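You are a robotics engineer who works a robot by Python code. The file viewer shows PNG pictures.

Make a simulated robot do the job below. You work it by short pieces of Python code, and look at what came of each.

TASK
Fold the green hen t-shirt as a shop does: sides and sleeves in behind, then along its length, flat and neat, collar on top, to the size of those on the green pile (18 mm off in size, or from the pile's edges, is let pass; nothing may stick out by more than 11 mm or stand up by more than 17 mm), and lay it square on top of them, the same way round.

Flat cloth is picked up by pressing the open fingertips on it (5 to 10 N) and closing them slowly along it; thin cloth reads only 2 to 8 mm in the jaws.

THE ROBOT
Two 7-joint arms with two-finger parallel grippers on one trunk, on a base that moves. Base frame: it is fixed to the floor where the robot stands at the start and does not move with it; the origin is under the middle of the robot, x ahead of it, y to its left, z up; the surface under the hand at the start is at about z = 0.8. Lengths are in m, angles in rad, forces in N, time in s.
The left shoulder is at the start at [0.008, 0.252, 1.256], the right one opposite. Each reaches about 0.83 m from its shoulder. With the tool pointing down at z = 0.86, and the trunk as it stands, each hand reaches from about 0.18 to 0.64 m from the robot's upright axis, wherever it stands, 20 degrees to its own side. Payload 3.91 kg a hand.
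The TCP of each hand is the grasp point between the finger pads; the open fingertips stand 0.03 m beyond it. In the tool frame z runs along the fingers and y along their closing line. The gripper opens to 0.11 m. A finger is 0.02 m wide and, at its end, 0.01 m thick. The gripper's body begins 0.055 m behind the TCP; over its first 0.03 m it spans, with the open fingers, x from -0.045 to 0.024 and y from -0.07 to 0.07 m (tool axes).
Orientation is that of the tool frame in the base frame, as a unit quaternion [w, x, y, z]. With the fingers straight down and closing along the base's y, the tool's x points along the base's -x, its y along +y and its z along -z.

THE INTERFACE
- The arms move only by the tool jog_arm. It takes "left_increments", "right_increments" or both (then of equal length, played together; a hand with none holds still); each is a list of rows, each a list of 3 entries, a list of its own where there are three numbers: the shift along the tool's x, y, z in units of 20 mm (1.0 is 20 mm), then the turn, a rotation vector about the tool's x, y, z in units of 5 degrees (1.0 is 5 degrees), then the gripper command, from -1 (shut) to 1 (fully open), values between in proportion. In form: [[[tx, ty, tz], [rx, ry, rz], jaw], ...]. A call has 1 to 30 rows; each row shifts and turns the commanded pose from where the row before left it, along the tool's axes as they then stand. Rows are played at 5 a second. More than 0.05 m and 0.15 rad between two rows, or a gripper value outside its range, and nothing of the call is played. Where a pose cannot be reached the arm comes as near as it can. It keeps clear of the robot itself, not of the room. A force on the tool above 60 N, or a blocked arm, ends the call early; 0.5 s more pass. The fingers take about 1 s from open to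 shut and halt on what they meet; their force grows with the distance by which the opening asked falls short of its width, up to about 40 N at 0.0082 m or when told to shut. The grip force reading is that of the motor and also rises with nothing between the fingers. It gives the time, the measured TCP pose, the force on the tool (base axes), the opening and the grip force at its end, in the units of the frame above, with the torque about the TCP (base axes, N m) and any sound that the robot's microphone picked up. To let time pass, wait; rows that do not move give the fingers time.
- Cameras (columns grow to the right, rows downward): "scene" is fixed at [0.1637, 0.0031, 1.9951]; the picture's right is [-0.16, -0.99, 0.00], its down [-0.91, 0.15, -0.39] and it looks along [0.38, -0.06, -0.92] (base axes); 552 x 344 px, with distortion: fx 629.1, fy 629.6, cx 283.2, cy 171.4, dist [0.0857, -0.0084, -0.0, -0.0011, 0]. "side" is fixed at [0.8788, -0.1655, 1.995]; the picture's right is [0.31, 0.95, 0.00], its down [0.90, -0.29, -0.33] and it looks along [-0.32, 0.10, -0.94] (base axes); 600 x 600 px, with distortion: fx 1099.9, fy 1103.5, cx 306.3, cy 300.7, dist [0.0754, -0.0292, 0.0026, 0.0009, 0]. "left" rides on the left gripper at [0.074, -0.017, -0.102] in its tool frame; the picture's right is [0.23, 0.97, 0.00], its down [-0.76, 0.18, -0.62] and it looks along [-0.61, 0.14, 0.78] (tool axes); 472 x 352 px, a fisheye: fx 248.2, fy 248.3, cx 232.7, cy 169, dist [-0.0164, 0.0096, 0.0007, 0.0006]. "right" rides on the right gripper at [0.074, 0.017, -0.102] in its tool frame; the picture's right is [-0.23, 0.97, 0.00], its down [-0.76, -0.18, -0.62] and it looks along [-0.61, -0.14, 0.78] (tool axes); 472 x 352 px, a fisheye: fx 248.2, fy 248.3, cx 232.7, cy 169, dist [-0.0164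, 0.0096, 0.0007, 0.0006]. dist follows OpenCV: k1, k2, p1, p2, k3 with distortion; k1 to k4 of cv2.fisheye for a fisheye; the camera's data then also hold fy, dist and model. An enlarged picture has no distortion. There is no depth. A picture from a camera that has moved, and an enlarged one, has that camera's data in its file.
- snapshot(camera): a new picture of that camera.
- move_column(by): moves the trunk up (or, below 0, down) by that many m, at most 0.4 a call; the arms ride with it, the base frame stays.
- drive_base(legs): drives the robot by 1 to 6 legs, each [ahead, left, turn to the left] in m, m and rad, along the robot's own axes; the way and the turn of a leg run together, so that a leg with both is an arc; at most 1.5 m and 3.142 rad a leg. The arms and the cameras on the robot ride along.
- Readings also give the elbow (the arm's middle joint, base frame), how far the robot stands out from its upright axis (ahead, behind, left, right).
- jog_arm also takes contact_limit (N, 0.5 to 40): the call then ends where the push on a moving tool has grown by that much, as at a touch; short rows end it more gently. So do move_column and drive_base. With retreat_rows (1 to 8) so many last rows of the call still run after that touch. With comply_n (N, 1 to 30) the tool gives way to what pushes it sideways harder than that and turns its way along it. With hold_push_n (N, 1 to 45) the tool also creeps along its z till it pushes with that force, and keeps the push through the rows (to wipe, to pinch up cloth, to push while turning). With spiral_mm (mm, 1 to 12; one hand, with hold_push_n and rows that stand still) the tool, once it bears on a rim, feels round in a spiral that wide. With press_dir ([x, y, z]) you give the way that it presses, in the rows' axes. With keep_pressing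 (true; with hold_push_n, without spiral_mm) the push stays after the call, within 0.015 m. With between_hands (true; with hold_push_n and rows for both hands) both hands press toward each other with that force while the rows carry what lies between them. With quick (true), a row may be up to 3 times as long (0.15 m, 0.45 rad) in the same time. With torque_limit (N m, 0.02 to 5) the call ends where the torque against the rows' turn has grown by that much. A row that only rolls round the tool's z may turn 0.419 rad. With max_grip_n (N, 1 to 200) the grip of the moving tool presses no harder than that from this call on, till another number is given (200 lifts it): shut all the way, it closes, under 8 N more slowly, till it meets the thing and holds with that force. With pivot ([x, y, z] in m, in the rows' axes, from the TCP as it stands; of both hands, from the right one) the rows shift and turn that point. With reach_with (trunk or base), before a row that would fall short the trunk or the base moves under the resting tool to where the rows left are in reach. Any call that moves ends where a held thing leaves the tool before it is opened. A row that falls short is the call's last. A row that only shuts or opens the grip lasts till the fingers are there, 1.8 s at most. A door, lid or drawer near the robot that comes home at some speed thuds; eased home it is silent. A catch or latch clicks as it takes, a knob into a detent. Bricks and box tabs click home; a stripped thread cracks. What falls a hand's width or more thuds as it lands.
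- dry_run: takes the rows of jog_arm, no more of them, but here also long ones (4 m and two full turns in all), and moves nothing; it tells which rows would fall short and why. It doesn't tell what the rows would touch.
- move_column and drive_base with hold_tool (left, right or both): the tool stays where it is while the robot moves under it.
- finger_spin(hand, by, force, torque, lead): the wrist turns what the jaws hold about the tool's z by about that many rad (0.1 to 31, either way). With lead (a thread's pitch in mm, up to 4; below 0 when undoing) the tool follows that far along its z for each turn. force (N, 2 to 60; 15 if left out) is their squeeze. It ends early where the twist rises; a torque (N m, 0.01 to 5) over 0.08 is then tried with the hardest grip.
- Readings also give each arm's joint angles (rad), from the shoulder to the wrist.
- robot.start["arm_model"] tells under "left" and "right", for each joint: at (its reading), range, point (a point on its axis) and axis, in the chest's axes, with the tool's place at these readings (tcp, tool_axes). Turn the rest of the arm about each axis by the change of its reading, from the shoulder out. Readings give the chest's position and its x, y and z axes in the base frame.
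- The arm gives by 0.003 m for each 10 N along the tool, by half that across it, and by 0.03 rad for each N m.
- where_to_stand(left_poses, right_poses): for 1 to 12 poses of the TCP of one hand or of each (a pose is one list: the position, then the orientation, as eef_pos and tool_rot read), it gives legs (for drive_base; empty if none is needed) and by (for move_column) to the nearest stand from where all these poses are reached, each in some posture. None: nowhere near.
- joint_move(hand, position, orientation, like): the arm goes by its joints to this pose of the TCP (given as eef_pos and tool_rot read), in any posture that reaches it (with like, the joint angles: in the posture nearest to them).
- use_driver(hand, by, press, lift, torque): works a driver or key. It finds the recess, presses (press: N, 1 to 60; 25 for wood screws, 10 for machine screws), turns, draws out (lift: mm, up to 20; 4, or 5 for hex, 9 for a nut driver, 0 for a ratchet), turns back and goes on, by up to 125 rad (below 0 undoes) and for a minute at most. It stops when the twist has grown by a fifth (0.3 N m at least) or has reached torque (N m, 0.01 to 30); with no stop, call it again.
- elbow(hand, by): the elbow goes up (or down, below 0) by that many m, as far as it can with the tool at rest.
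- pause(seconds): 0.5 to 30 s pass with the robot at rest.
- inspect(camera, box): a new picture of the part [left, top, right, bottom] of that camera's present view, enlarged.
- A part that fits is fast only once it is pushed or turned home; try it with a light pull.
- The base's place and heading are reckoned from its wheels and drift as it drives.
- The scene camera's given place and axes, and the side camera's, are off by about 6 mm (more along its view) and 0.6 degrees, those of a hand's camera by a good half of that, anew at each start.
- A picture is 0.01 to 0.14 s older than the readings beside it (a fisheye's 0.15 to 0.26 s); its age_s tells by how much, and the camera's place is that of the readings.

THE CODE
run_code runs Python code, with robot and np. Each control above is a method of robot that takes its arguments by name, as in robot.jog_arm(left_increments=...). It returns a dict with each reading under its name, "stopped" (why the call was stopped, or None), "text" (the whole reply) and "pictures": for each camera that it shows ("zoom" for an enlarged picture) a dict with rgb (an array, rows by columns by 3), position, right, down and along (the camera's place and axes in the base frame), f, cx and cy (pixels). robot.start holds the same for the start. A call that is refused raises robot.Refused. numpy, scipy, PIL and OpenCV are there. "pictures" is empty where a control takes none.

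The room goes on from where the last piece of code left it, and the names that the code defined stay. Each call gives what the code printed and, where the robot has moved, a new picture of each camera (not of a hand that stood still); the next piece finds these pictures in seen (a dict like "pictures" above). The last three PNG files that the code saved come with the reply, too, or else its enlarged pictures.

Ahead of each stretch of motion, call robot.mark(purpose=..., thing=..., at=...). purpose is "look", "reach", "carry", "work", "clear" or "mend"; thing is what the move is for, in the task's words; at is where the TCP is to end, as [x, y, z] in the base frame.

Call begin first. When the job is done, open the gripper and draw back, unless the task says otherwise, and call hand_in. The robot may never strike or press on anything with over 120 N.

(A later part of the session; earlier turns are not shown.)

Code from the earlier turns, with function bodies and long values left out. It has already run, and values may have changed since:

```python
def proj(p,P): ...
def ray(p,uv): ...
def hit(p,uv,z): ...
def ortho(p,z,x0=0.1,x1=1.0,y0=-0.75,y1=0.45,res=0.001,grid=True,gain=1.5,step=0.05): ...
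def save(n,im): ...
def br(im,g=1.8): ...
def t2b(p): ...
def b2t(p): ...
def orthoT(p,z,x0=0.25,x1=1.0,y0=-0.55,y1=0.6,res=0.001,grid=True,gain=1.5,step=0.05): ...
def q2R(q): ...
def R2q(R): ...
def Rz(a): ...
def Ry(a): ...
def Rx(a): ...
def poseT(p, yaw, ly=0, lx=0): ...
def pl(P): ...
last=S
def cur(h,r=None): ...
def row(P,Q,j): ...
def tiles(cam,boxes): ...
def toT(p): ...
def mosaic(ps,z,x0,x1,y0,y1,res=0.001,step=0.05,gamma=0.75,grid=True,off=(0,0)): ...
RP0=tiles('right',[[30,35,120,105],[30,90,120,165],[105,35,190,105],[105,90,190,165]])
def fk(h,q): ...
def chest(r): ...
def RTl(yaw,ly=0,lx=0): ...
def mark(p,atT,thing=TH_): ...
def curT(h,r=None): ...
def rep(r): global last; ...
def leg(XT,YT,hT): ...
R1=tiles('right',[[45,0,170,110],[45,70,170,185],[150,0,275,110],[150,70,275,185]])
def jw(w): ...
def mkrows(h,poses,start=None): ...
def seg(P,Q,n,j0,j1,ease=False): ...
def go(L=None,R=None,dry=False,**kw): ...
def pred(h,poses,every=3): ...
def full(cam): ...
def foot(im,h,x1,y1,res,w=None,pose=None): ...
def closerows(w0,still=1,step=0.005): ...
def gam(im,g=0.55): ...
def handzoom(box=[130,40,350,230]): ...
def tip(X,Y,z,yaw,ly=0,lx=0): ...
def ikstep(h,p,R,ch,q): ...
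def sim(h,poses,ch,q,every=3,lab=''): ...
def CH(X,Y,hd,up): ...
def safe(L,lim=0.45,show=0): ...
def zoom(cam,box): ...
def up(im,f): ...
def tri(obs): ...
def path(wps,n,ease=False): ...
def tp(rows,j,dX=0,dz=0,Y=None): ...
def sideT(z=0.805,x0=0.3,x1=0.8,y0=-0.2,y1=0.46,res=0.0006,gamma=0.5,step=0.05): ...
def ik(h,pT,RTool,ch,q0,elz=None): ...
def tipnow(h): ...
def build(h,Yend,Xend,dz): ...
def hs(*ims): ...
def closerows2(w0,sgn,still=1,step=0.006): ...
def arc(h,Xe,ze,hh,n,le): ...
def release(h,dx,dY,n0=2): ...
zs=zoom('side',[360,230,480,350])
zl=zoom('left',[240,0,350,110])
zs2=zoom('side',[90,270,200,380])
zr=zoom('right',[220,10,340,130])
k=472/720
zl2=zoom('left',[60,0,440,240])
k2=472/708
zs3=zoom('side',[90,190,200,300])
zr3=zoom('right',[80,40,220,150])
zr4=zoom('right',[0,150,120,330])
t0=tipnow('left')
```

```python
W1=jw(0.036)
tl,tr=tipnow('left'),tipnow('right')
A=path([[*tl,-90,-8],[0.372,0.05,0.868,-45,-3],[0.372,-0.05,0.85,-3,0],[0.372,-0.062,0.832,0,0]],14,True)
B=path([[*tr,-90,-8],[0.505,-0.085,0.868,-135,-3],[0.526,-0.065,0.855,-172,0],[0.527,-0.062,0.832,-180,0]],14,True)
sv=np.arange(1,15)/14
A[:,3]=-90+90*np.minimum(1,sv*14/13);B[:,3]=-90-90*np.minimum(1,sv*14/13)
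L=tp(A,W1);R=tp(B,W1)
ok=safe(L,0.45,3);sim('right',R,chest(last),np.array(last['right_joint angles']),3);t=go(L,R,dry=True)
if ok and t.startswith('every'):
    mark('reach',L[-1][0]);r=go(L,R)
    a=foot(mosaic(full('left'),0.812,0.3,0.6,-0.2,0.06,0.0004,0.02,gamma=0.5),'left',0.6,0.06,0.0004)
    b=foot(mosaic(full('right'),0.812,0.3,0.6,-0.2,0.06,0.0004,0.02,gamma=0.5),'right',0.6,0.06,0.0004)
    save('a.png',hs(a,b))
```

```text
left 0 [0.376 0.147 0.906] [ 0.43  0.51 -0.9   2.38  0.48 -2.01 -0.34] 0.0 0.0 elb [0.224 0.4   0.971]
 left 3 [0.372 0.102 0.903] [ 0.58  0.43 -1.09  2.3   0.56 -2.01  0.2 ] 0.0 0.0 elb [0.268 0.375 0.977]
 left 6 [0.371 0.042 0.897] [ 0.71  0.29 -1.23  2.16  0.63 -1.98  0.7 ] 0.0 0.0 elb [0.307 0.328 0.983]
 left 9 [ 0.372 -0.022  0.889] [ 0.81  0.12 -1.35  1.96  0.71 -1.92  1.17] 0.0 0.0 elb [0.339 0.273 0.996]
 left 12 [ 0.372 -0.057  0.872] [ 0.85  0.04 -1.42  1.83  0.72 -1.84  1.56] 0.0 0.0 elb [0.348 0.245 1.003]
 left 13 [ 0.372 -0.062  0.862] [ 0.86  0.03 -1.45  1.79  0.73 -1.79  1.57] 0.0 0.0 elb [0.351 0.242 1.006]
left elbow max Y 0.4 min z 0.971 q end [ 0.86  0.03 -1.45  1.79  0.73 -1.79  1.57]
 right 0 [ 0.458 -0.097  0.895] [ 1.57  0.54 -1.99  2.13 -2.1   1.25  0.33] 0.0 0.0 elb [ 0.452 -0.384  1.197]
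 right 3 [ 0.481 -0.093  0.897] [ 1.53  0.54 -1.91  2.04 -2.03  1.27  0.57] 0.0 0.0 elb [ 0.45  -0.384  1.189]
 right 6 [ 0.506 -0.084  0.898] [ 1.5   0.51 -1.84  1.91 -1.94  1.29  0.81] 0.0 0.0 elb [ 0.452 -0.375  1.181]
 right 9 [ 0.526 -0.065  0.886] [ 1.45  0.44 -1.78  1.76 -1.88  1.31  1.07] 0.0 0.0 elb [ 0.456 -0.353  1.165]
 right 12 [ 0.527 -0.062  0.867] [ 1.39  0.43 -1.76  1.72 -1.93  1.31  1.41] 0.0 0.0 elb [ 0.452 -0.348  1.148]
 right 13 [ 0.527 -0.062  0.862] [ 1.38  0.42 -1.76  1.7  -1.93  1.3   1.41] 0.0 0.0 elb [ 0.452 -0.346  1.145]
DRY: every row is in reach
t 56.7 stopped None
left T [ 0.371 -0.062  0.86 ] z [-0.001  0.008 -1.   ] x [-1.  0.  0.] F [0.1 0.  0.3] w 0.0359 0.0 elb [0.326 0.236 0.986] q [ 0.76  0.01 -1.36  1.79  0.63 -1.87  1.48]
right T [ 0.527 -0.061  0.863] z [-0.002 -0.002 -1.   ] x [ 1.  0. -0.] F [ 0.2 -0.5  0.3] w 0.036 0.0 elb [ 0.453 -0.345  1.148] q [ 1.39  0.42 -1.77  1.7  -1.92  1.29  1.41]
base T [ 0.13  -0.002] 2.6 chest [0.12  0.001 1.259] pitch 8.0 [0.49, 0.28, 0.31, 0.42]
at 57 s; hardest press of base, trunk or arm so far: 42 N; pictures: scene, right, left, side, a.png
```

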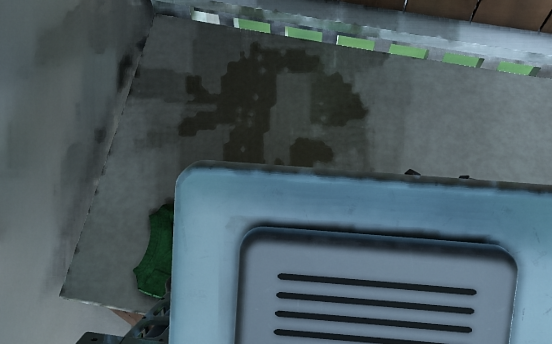

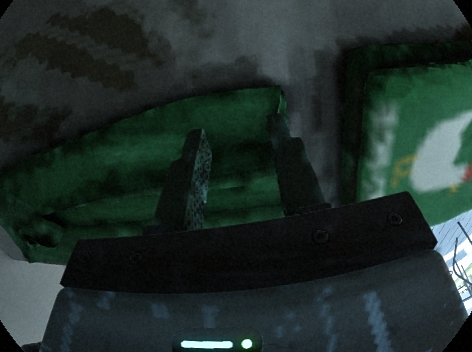

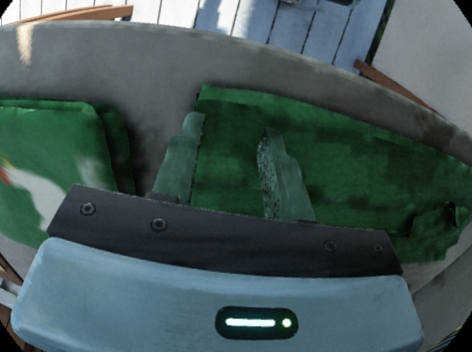

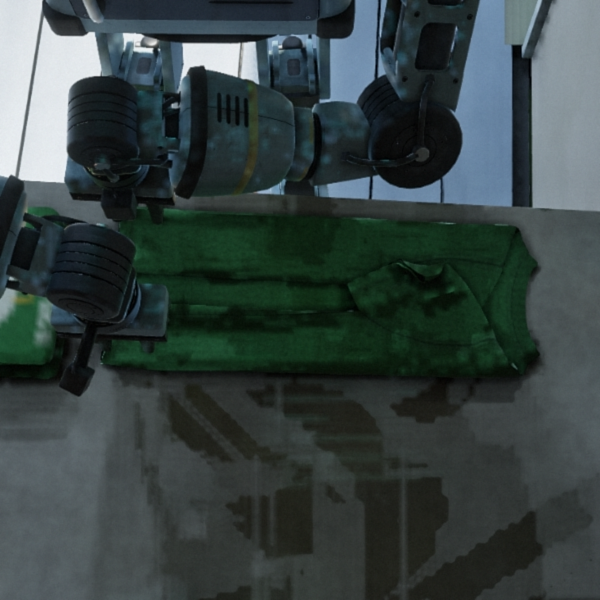

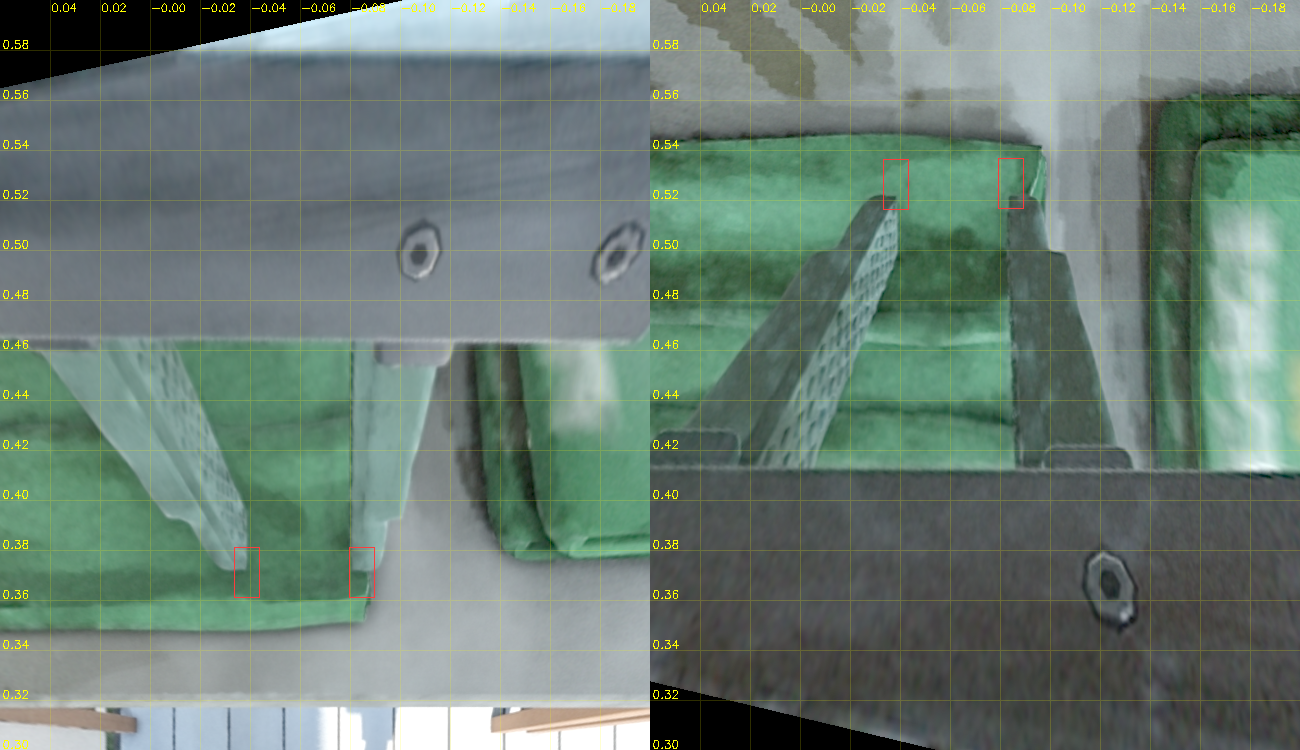

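```python
PL=np.array([0.371,-0.060,0.841]);PR=np.array([0.526,-0.069,0.838])
mark('reach',[0.371,-0.06,0.837])
r=go(seg(curT('left'),(PL,RTl(0)),2,W1,W1),seg(curT('right'),(PR,RTl(-180)),2,W1,W1))
z0=[[[0,0,0],[0,0,0],W1]]*5
r=rep(robot.jog_arm(left_increments=z0,right_increments=z0,hold_push_n=7))
fz=[r[h+'_contact_force'][2] for h in('left','right')]
if min(fz)>4:
    mark('work',[0.371,-0.06,0.837])
    cr=closerows2(0.036,0)
    r=rep(robot.jog_arm(left_increments=cr,right_increments=cr,hold_push_n=7));JAW={'left':-1,'right':-1}
save('b.png',handzoom([130,40,350,230]))
```

```text
t 57.6 stopped None
left T [ 0.371 -0.059  0.841] z [ 0.002 -0.002 -1.   ] x [-1.  0. -0.] F [ 0.3 -0.2  0.3] w 0.0359 0.0 elb [0.32  0.242 0.982] q [ 0.74  0.03 -1.38  1.76  0.6  -1.81  1.46]
right T [ 0.526 -0.069  0.838] z [-0.005  0.003 -1.   ] x [ 1. -0. -0.] F [ 0.4 -0.5  0.2] w 0.036 0.1 elb [ 0.447 -0.348  1.135] q [ 1.35  0.42 -1.79  1.67 -1.96  1.25  1.39]
base T [ 0.13  -0.002] 2.6 chest [0.12  0.    1.259] pitch 8.0 [0.49, 0.28, 0.31, 0.43]
t 58.7 stopped None
left T [ 0.371 -0.06   0.835] z [ 0.003 -0.004 -1.   ] x [-1.  0. -0.] F [0.6 1.1 7.7] w 0.0359 0.3 elb [0.319 0.241 0.981] q [ 0.73  0.03 -1.38  1.74  0.6  -1.79  1.45]
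right T [ 0.526 -0.069  0.833] z [-0.004 -0.001 -1.   ] x [ 1. -0. -0.] F [ 0.1 -0.6  7.9] w 0.0361 0.4 elb [ 0.447 -0.346  1.132] q [ 1.34  0.42 -1.79  1.65 -1.96  1.24  1.39]
base T [ 0.13  -0.002] 2.6 chest [0.12  0.001 1.258] pitch 7.9 [0.49, 0.28, 0.31, 0.43]
t 61.2 stopped None
left T [ 0.371 -0.06   0.836] z [-0.001 -0.004 -1.   ] x [-1. -0.  0.] F [-0.5 -0.9  5.4] w 0.0064 33.2 elb [0.318 0.241 0.98 ] q [ 0.73  0.03 -1.38  1.75  0.6  -1.8   1.45]
right T [ 0.526 -0.068  0.832] z [ 0.006  0.003 -1.   ] x [ 1.   -0.    0.01] F [1.  1.1 6.7] w 0.0024 31.7 elb [ 0.447 -0.346  1.132] q [ 1.34  0.42 -1.79  1.66 -1.97  1.24  1.39]
base T [ 0.13  -0.002] 2.6 chest [0.12  0.001 1.258] pitch 8.0 [0.49, 0.28, 0.31, 0.43]
at 61 s; hardest press of base, trunk or arm so far: 42 N; pictures: scene, right, left, side, b.png
```

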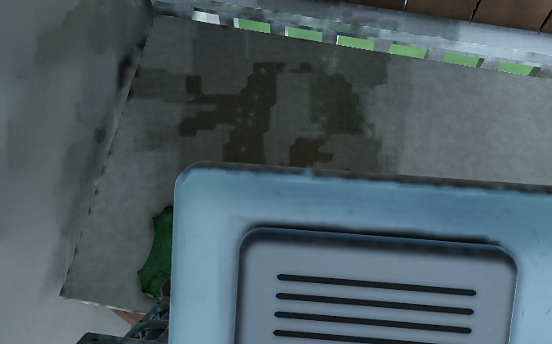

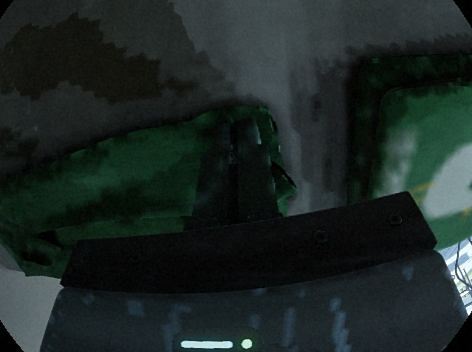

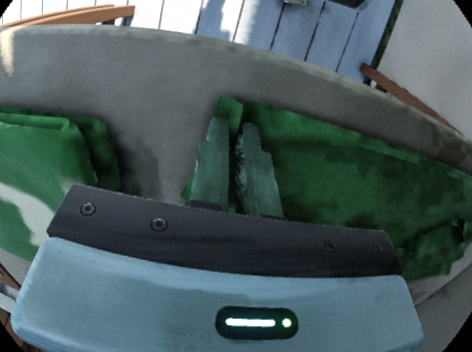

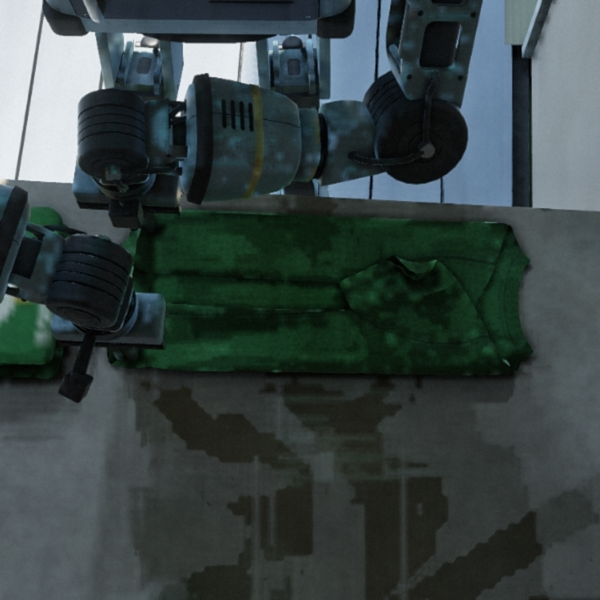

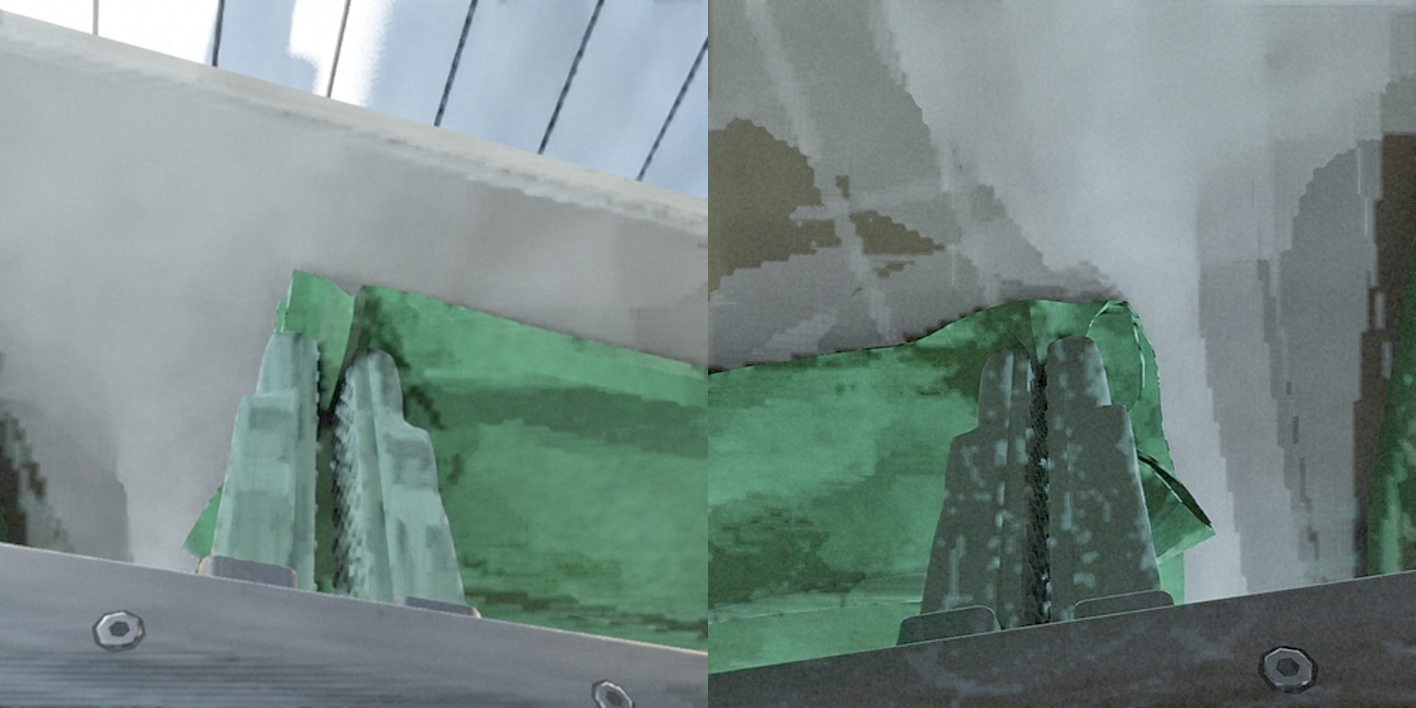

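```python
zr=zoom('right',[190,90,310,220]);zs=zoom('side',[80,290,180,390])
save('a.png',hs(up(gam(zr['rgb'],0.55),800/472),up(gam(zs['rgb'],0.5),800/600)))
```

```text
at 61 s; hardest press of base, trunk or arm so far: 42 N; pictures: a.png
```

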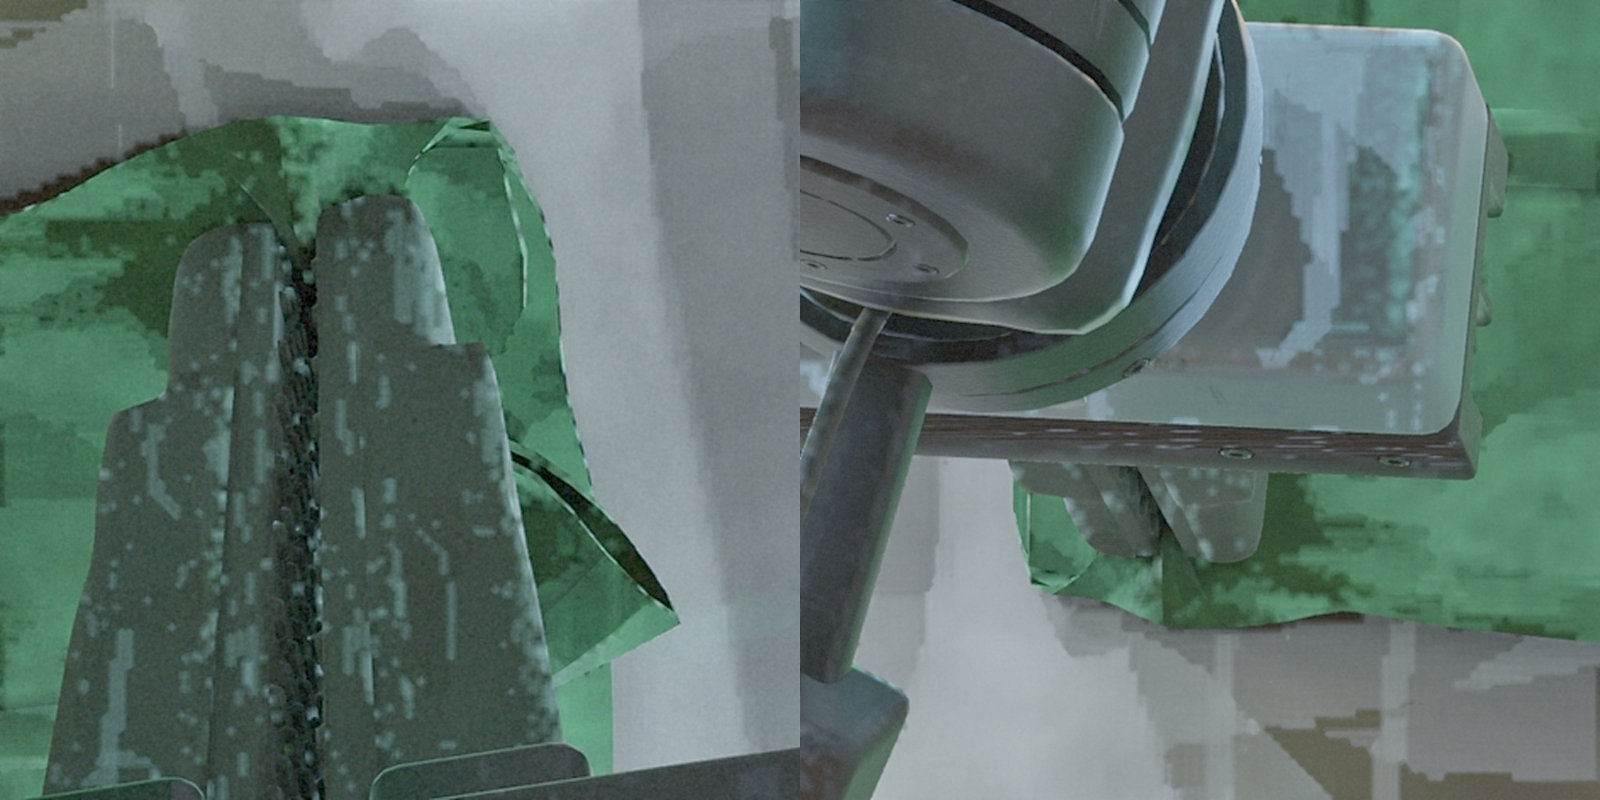

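```python
for Y,lx in[(-0.16,0),(-0.2,0),(-0.24,0),(-0.28,0),(0.1,0),(0.16,0),(0.2,0),(0.24,0),(-0.06,50),(-0.1,50),(0.0,65),(-0.05,65)]:
    z=0.86 if Y<0.05 else 0.81
    L=seg(curT('left'),tip(0.39 if Y<0.05 else 0.375,Y,z,0,0,lx),8,-1,-1);R=seg(curT('right'),tip(0.545 if Y<0.05 else 0.525,Y,z,-180,0,lx),8,-1,-1)
    print(Y,lx,L[-1][1][:,2].round(2),end=' ');go(L,R,dry=True)
```

```text
-0.16 0 [-0. -0. -1.] DRY: every row is in reach
-0.2 0 [-0. -0. -1.] DRY: left hand would fall short: row 6, 7, 8 (row 6: the arm would meet the robot's body; short by 0.007 m and 0.0 rad; no clear posture reaches the last pose from here; it does with the base 0.0 m ahead and -0.1 to the left; it does with the tool turned by [-0.244, 0.087, 0.0] rad about the base axes; with reach_with the robot looks for a place from which the rows are in reach)
-0.24 0 [-0. -0. -1.] DRY: left hand would fall short: row 5, 6, 7, 8 (row 5: the arm would meet the robot's body; short by 0.012 m and 0.0 rad; no clear posture reaches the last pose from here; it does with the base 0.0 m ahead and -0.1 to the left; it does with the tool turned by [-0.489, 0.192, 0.0] rad about the base axes; with reach_with the robot looks for a place from which the rows are in reach)
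-0.28 0 [-0. -0. -1.] DRY: left hand would fall short: row 4, 5, 6, 7, 8 (row 4: the arm would meet the robot's body; short by 0.01 m and 0.0 rad; no clear posture reaches the last pose from here; it does with the base 0.0 m ahead and -0.2 to the left; with reach_with the robot looks for a place from which the rows are in reach)
0.1 0 [-0. -0. -1.] DRY: every row is in reach
0.16 0 [-0. -0. -1.] DRY: every row is in reach
0.2 0 [-0. -0. -1.] DRY: right hand would fall short: row 8 (row 8: the arm would meet the robot's body; short by 0.034 m and 0.0 rad; the last pose is in reach with the trunk moved by -0.1 m; with reach_with the robot looks for a place from which the rows are in reach)
0.24 0 [-0. -0. -1.] DRY: right hand would fall short: row 7, 8 (row 7: the arm would meet the robot's body; short by 0.039 m and 0.0 rad; no clear posture reaches the last pose from here; it does with the base 0.0 m ahead and 0.1 to the left; with reach_with the robot looks for a place from which the rows are in reach)
-0.06 50 [ 0.    0.77 -0.64] DRY: left hand would fall short: row 5, 6, 7, 8 (row 5: the arm would meet the robot's body; short by 0.006 m and 0.087 rad; no clear posture reaches the last pose from here; it does with the base 0.0 m ahead and -0.1 to the left; it does with the tool turned by [-0.489, 0.192, 0.0] rad about the base axes; with reach_with the robot looks for a place from which the rows are in reach)
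-0.1 50 [ 0.    0.77 -0.64] DRY: left hand would fall short: row 4, 5, 6, 7, 8 (row 4: the arm would meet the robot's body; short by 0.009 m and 0.105 rad; no clear posture reaches the last pose from here; it does with the base 0.0 m ahead and -0.2 to the left; with reach_with the robot looks for a place from which the rows are in reach)
0.0 65 [ 0.    0.91 -0.42] DRY: left hand would fall short: row 5, 6, 7, 8 (row 5: the arm would meet the robot's body; short by 0.004 m and 0.07 rad; no clear posture reaches the last pose from here; it does with the base 0.0 m ahead and -0.2 to the left; it does with the tool turned by [-0.489, 0.192, 0.0] rad about the base axes; with reach_with the robot looks for a place from which the rows are in reach)
-0.05 65 [ 0.    0.91 -0.42] DRY: left hand would fall short: row 4, 5, 6, 7, 8 (row 4: the arm would meet the robot's body; short by 0.004 m and 0.087 rad; no clear posture reaches the last pose from here; it does with the base 0.0 m ahead and -0.2 to the left; with reach_with the robot looks for a place from which the rows are in reach)
at 61 s; hardest press of base, trunk or arm so far: 42 N; pictures: scene, side
```

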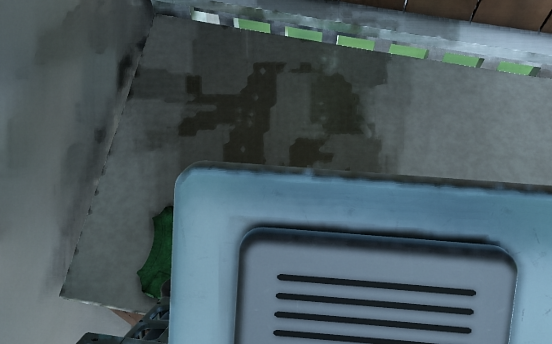

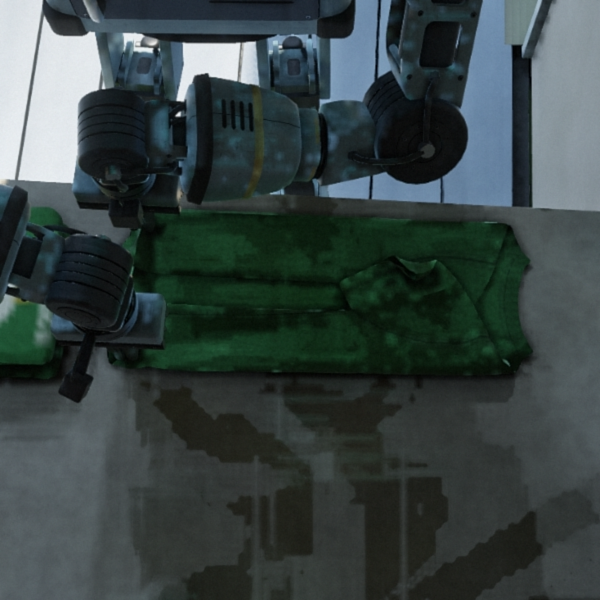

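```python
tl,tr=tipnow('left'),tipnow('right')
L=tp(path([[*tl,0,0],[0.374,-0.064,0.86,0,0],[0.378,-0.085,0.905,0,0]],7,True),-1)
R=tp(path([[*tr,-180,0],[0.527,-0.072,0.857,-180,0],[0.529,-0.093,0.902,-180,0]],7,True),-1)
if go(L,R,dry=True).startswith('every'):
    mark('carry',[0.40,-0.35,0.88]);r=go(L,R)
    save('a.png',sideT(x1=0.65,res=0.0005));save('b.png',handzoom([100,40,400,260]))
```

```text
DRY: every row is in reach
t 63.0 stopped None
left T [ 0.378 -0.085  0.933] z [-0.002 -0.002 -1.   ] x [-1.    0.01  0.  ] F [0.  0.2 0.2] w 0.0064 33.4 elb [0.393 0.216 1.056] q [ 1.06 -0.06 -1.45  1.82  0.95 -1.84  1.7 ]
right T [ 0.53  -0.095  0.929] z [-0.011  0.002 -1.   ] x [ 1.   -0.   -0.01] F [-0.2 -0.2  0.1] w 0.0023 31.0 elb [ 0.448 -0.385  1.184] q [ 1.49  0.55 -1.71  1.85 -1.82  1.38  1.39]
base T [ 0.13  -0.002] 2.6 chest [0.12  0.    1.259] pitch 7.9 [0.49, 0.28, 0.31, 0.46]
at 63 s; hardest press of base, trunk or arm so far: 42 N; pictures: scene, right, left, side, a.png, b.png
```

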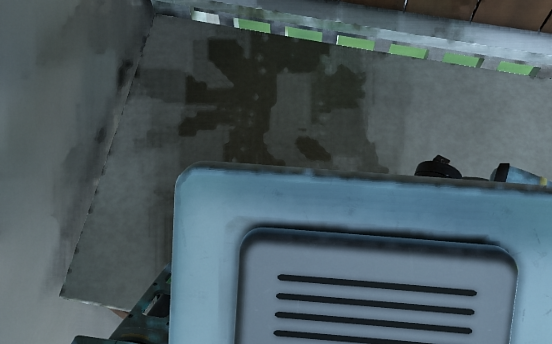

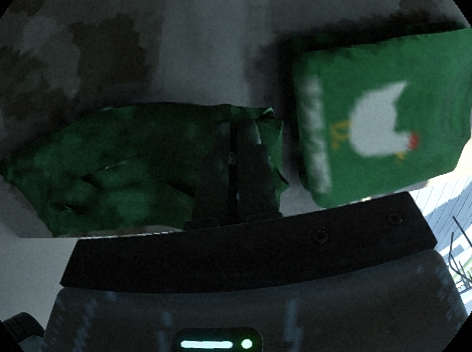

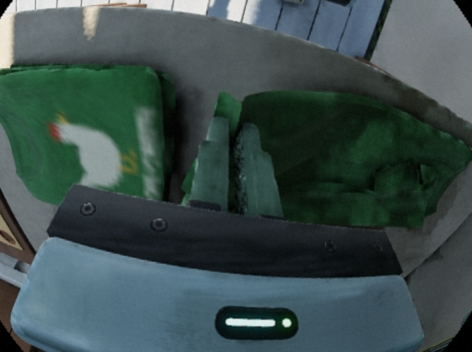

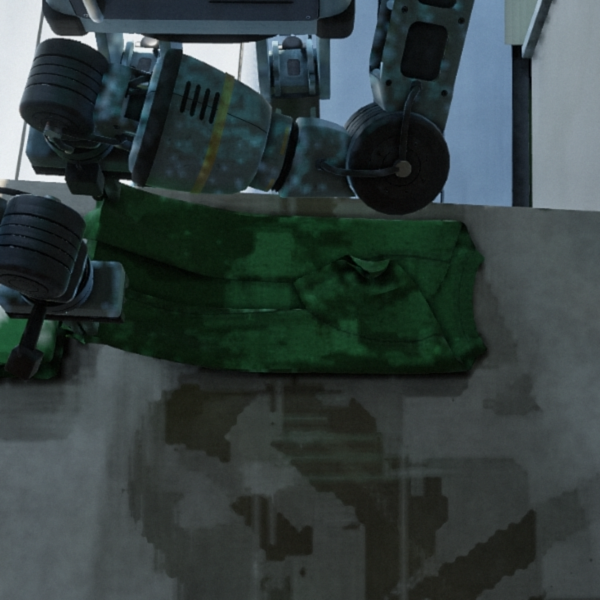

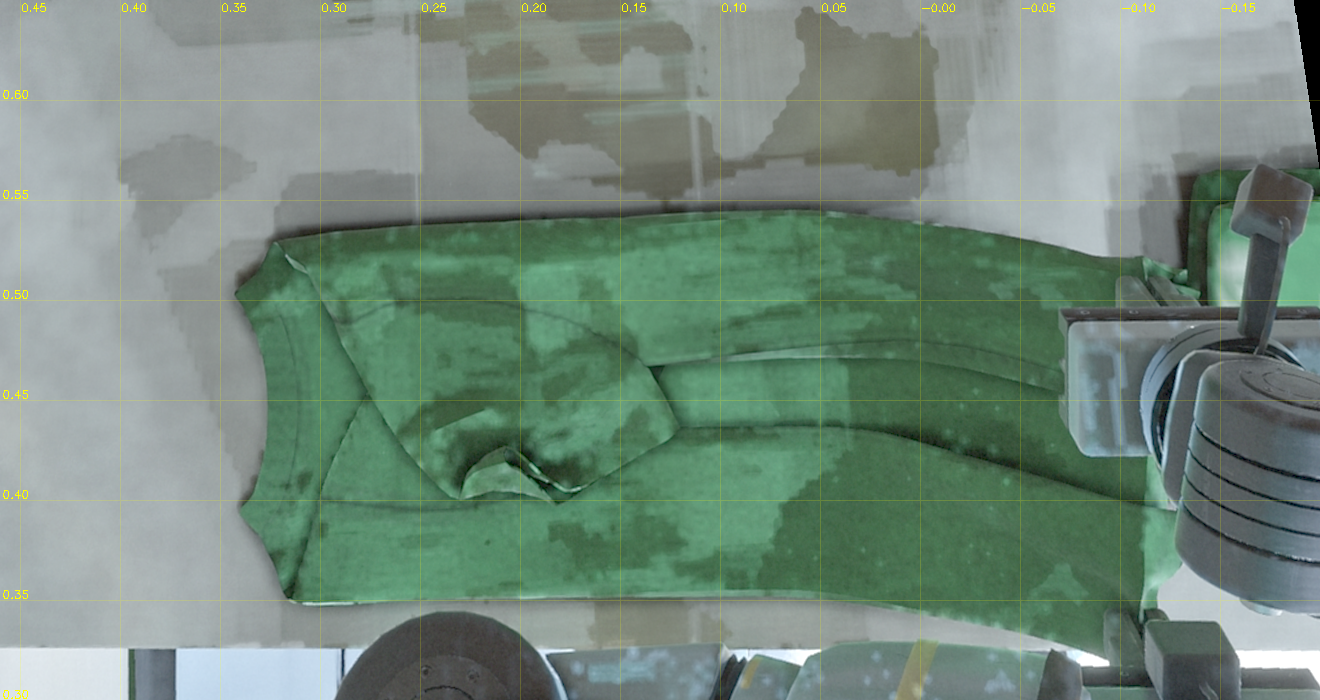

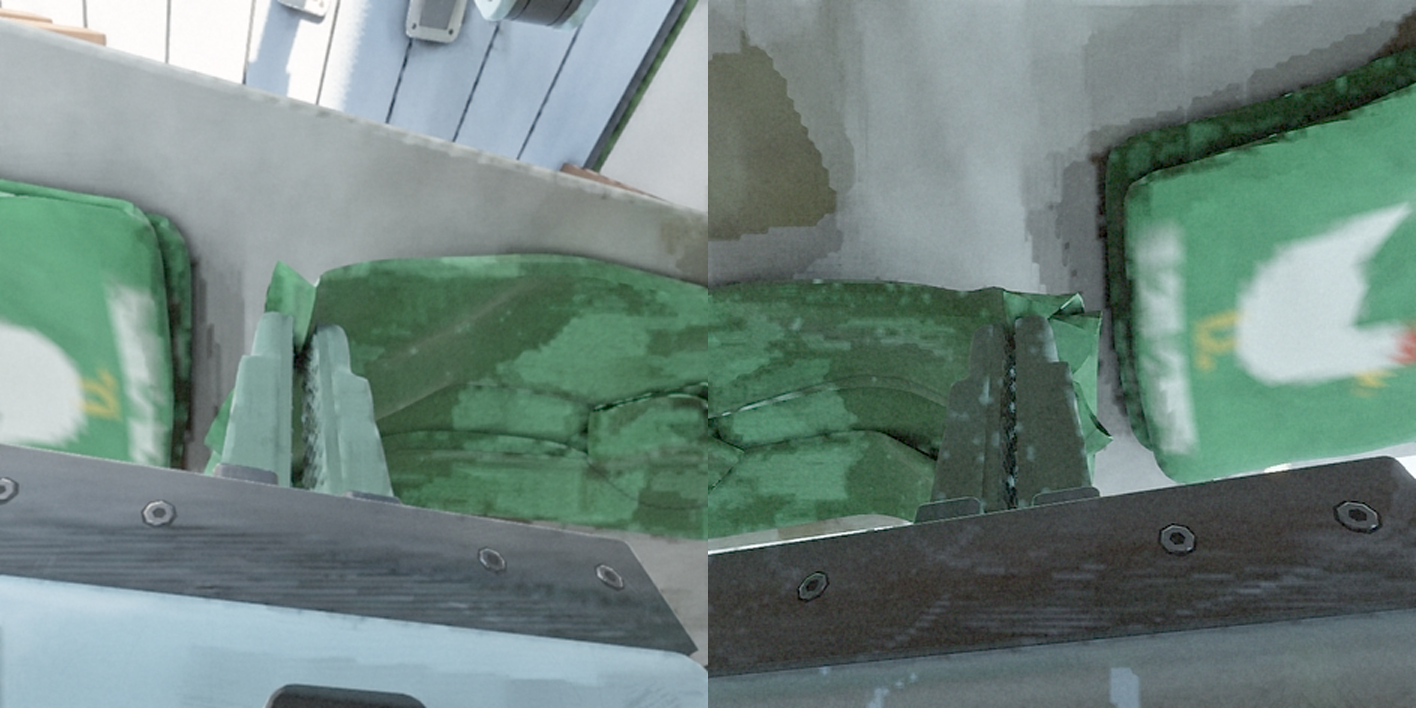

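```python
LP=tiles('left',[[0,50,110,150],[0,120,110,220],[80,50,190,150],[80,120,190,220]])
RP=tiles('right',[[275,20,385,130],[275,105,385,215],[365,15,472,125],[365,100,472,210]])
a=mosaic(LP,0.84,0.33,0.6,-0.42,-0.1,0.0004,0.02,gamma=0.7);b=mosaic(RP,0.84,0.33,0.6,-0.42,-0.1,0.0004,0.02,gamma=0.6)
save('a.png',hs(a,b))
a=mosaic(RP0,0.84,0.33,0.6,-0.42,-0.1,0.0004,0.02,gamma=0.7);b=mosaic(R1,0.84,0.33,0.6,-0.42,-0.1,0.0004,0.02,gamma=0.7)
save('b.png',hs(a,b))
```

```text
at 63 s; hardest press of base, trunk or arm so far: 42 N; pictures: a.png, b.png
```

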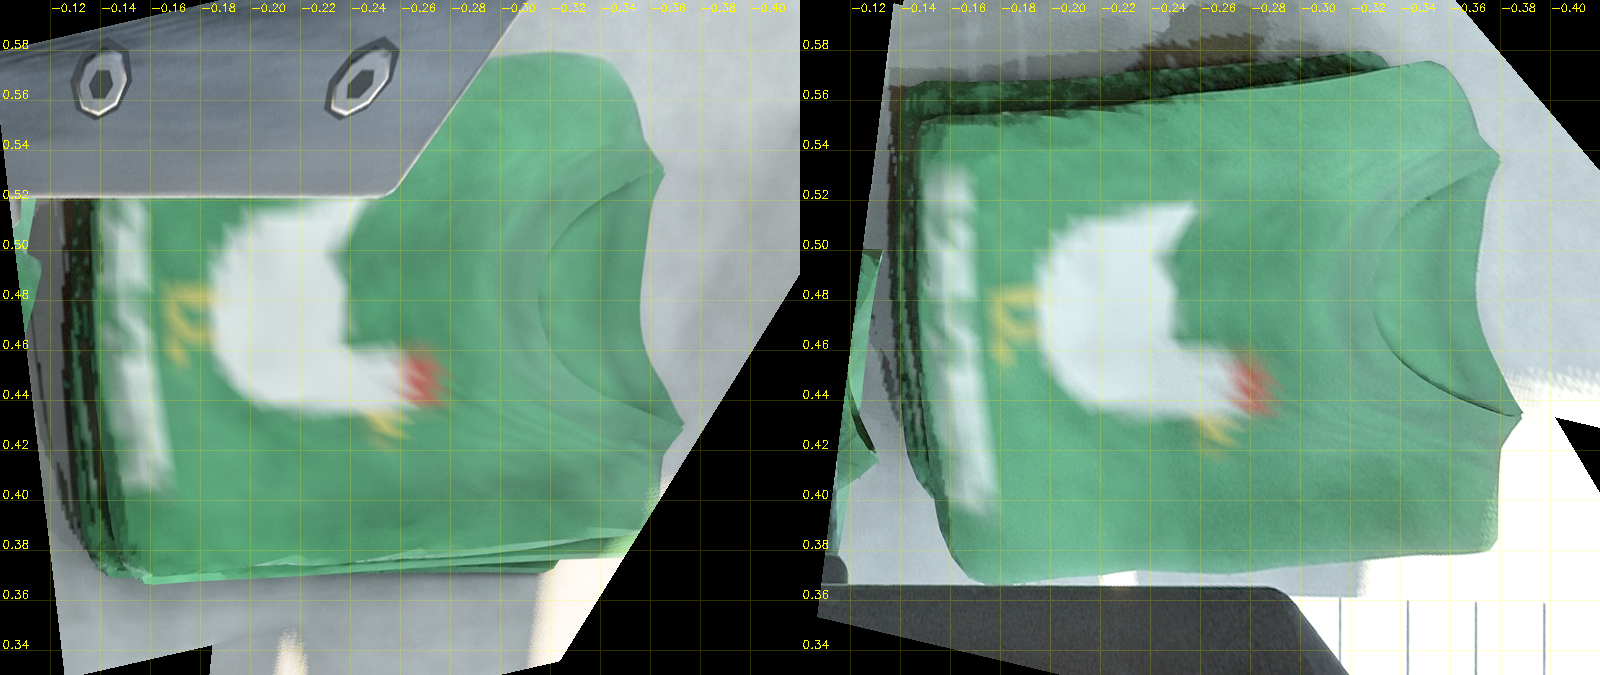

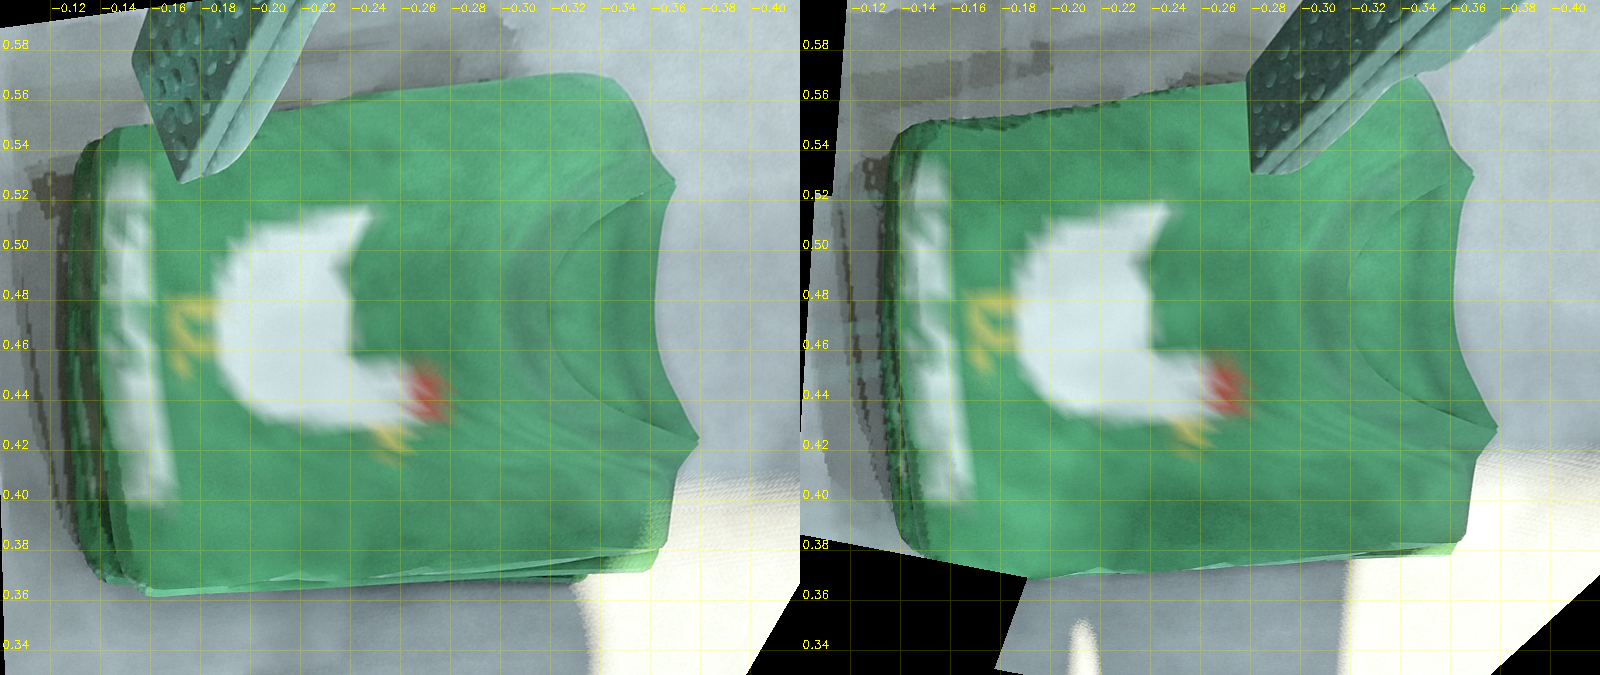

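```python
mark('carry',[0.405,-0.327,0.875])
r=rep(robot.drive_base(legs=[leg(0.148,-0.192,2.6)]))
save('a.png',sideT(x1=0.65,res=0.0005,z=0.81))
LP=tiles('left',[[0,30,170,220],[120,30,300,220],[260,30,440,220]]);RP=tiles('right',[[40,20,220,220],[170,20,350,220],[290,20,472,220]])
a=mosaic(LP,0.84,0.33,0.62,-0.46,-0.1,0.00045,0.02,gamma=0.7);b=mosaic(RP,0.84,0.33,0.62,-0.46,-0.1,0.00045,0.02,gamma=0.6)
save('b.png',hs(a,b))
```

```text
t 65.8 stopped None
left T [ 0.395 -0.272  0.933] z [-0.001 -0.004 -1.   ] x [-1.    0.01  0.  ] F [-0.3  0.1  0.2] w 0.0064 33.2 elb [0.411 0.029 1.056] q [ 1.06 -0.05 -1.45  1.82  0.95 -1.85  1.7 ]
right T [ 0.546 -0.281  0.929] z [-0.011  0.002 -1.   ] x [ 1.   -0.   -0.01] F [-0.3 -0.1 -0.2] w 0.0023 30.9 elb [ 0.465 -0.572  1.184] q [ 1.49  0.55 -1.71  1.85 -1.82  1.38  1.39]
base T [ 0.148 -0.19 ] 2.6 chest [ 0.137 -0.186  1.259] pitch 7.9 [0.49, 0.28, 0.31, 0.46]
at 66 s; hardest press of base, trunk or arm so far: 42 N; pictures: scene, right, left, side, a.png, b.png
```

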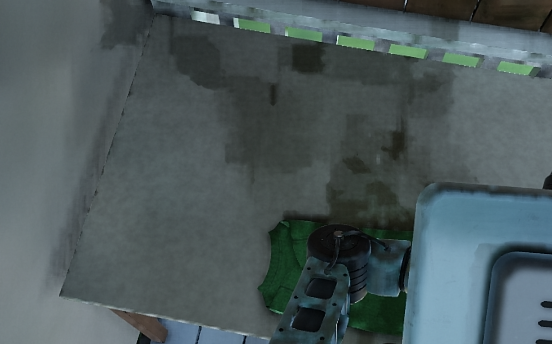

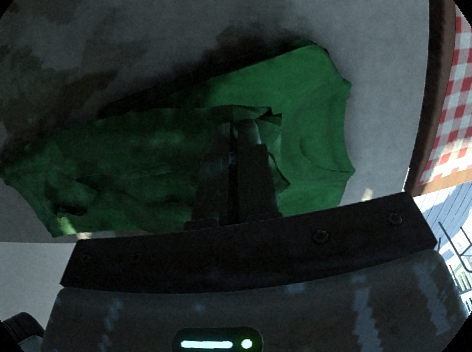

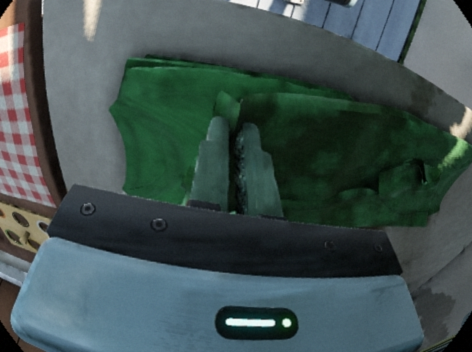

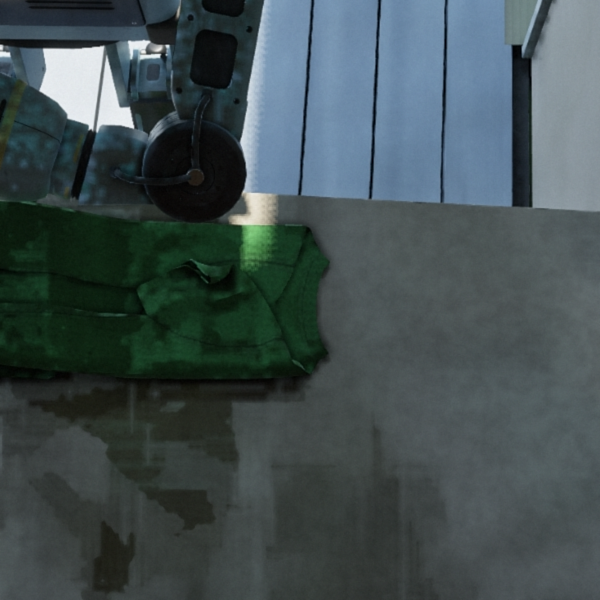

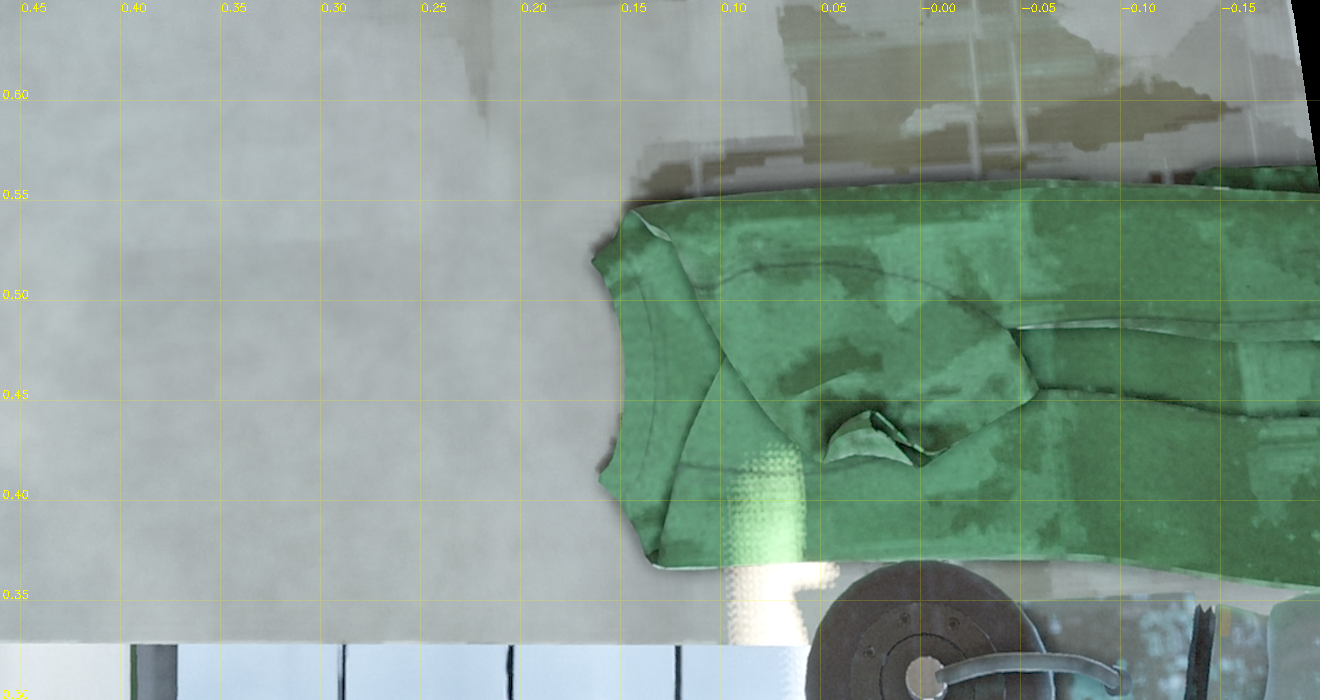

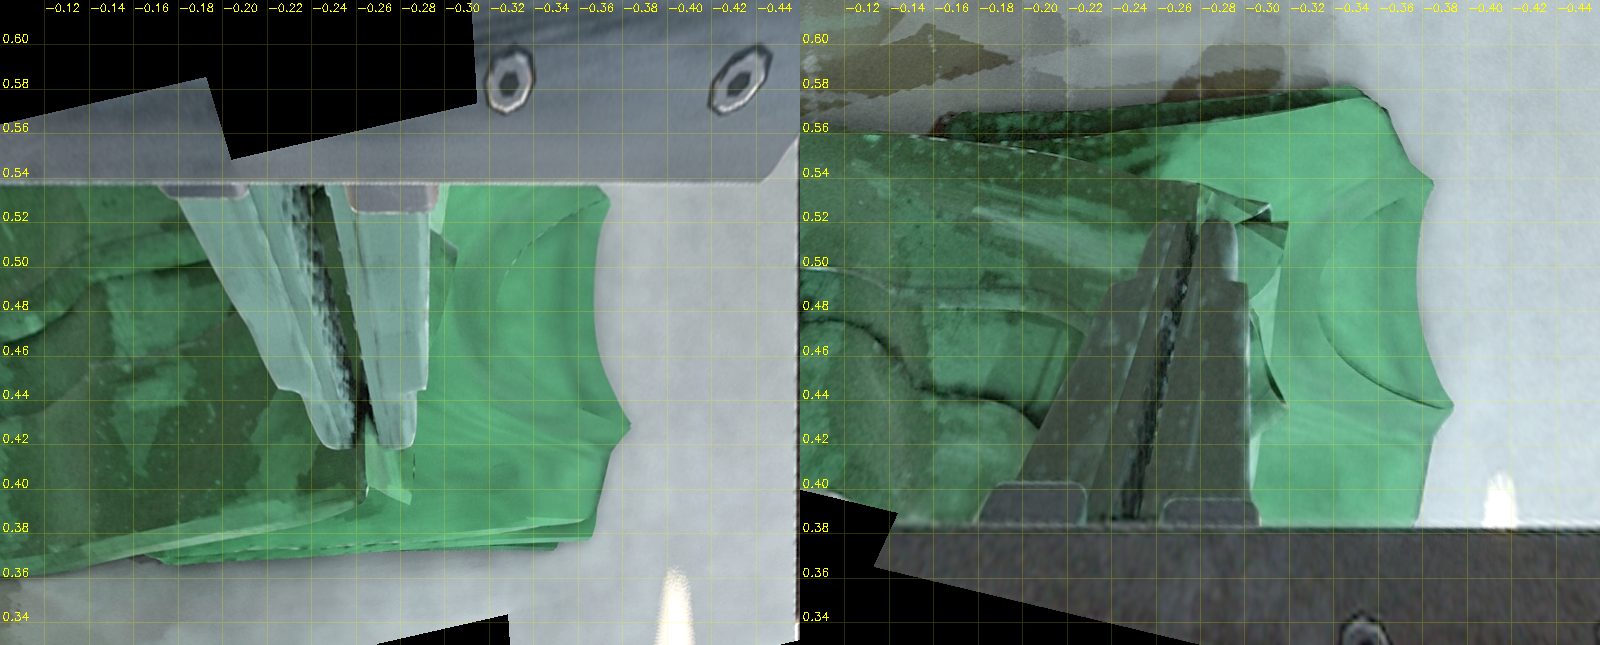

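```python
tl,tr=tipnow('left'),tipnow('right')
L=tp(path([[*tl,0,0],[0.397,-0.297,0.866,2,0],[0.401,-0.331,0.848,4.5,0]],8,True),-1)
R=tp(path([[*tr,-180,0],[0.547,-0.298,0.863,-178,0],[0.550,-0.327,0.845,-175.5,0]],8,True),-1)
if go(L,R,dry=True).startswith('every'):
    r=go(L,R)
def both(z=0.845,x0=0.33,x1=0.62,y0=-0.44,y1=-0.08,res=0.00045):
    global LP,RP
    LP=tiles('left',[[0,20,170,240],[120,20,300,230],[260,20,472,240]]);RP=tiles('right',[[0,20,220,240],[170,20,350,230],[290,10,472,220]])
    return hs(mosaic(LP,z,x0,x1,y0,y1,res,0.02,gamma=0.7),mosaic(RP,z,x0,x1,y0,y1,res,0.02,gamma=0.6))
save('a.png',sideT(x1=0.65,y1=0.2,res=0.0004,z=0.845,step=0.02));save('b.png',both())
```

```text
DRY: every row is in reach
t 68.1 stopped None
left T [ 0.401 -0.331  0.879] z [-0.003  0.003 -1.   ] x [-1.   -0.08  0.  ] F [-0.1  3.4  6.3] w 0.0063 33.3 elb [ 0.398 -0.024  1.056] q [ 1.03 -0.21 -1.56  1.51  0.9  -1.68  1.71]
right T [ 0.55  -0.328  0.875] z [-0.002  0.002 -1.   ] x [ 1.    0.07 -0.  ] F [0.1 1.  2. ] w 0.0024 31.8 elb [ 0.444 -0.601  1.164] q [ 1.41  0.64 -1.77  1.81 -1.91  1.27  1.22]
base T [ 0.148 -0.191] 2.6 chest [ 0.136 -0.187  1.259] pitch 7.8 [0.49, 0.28, 0.32, 0.49]
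at 68 s; hardest press of base, trunk or arm so far: 42 N; pictures: scene, right, left, side, a.png, b.png
```

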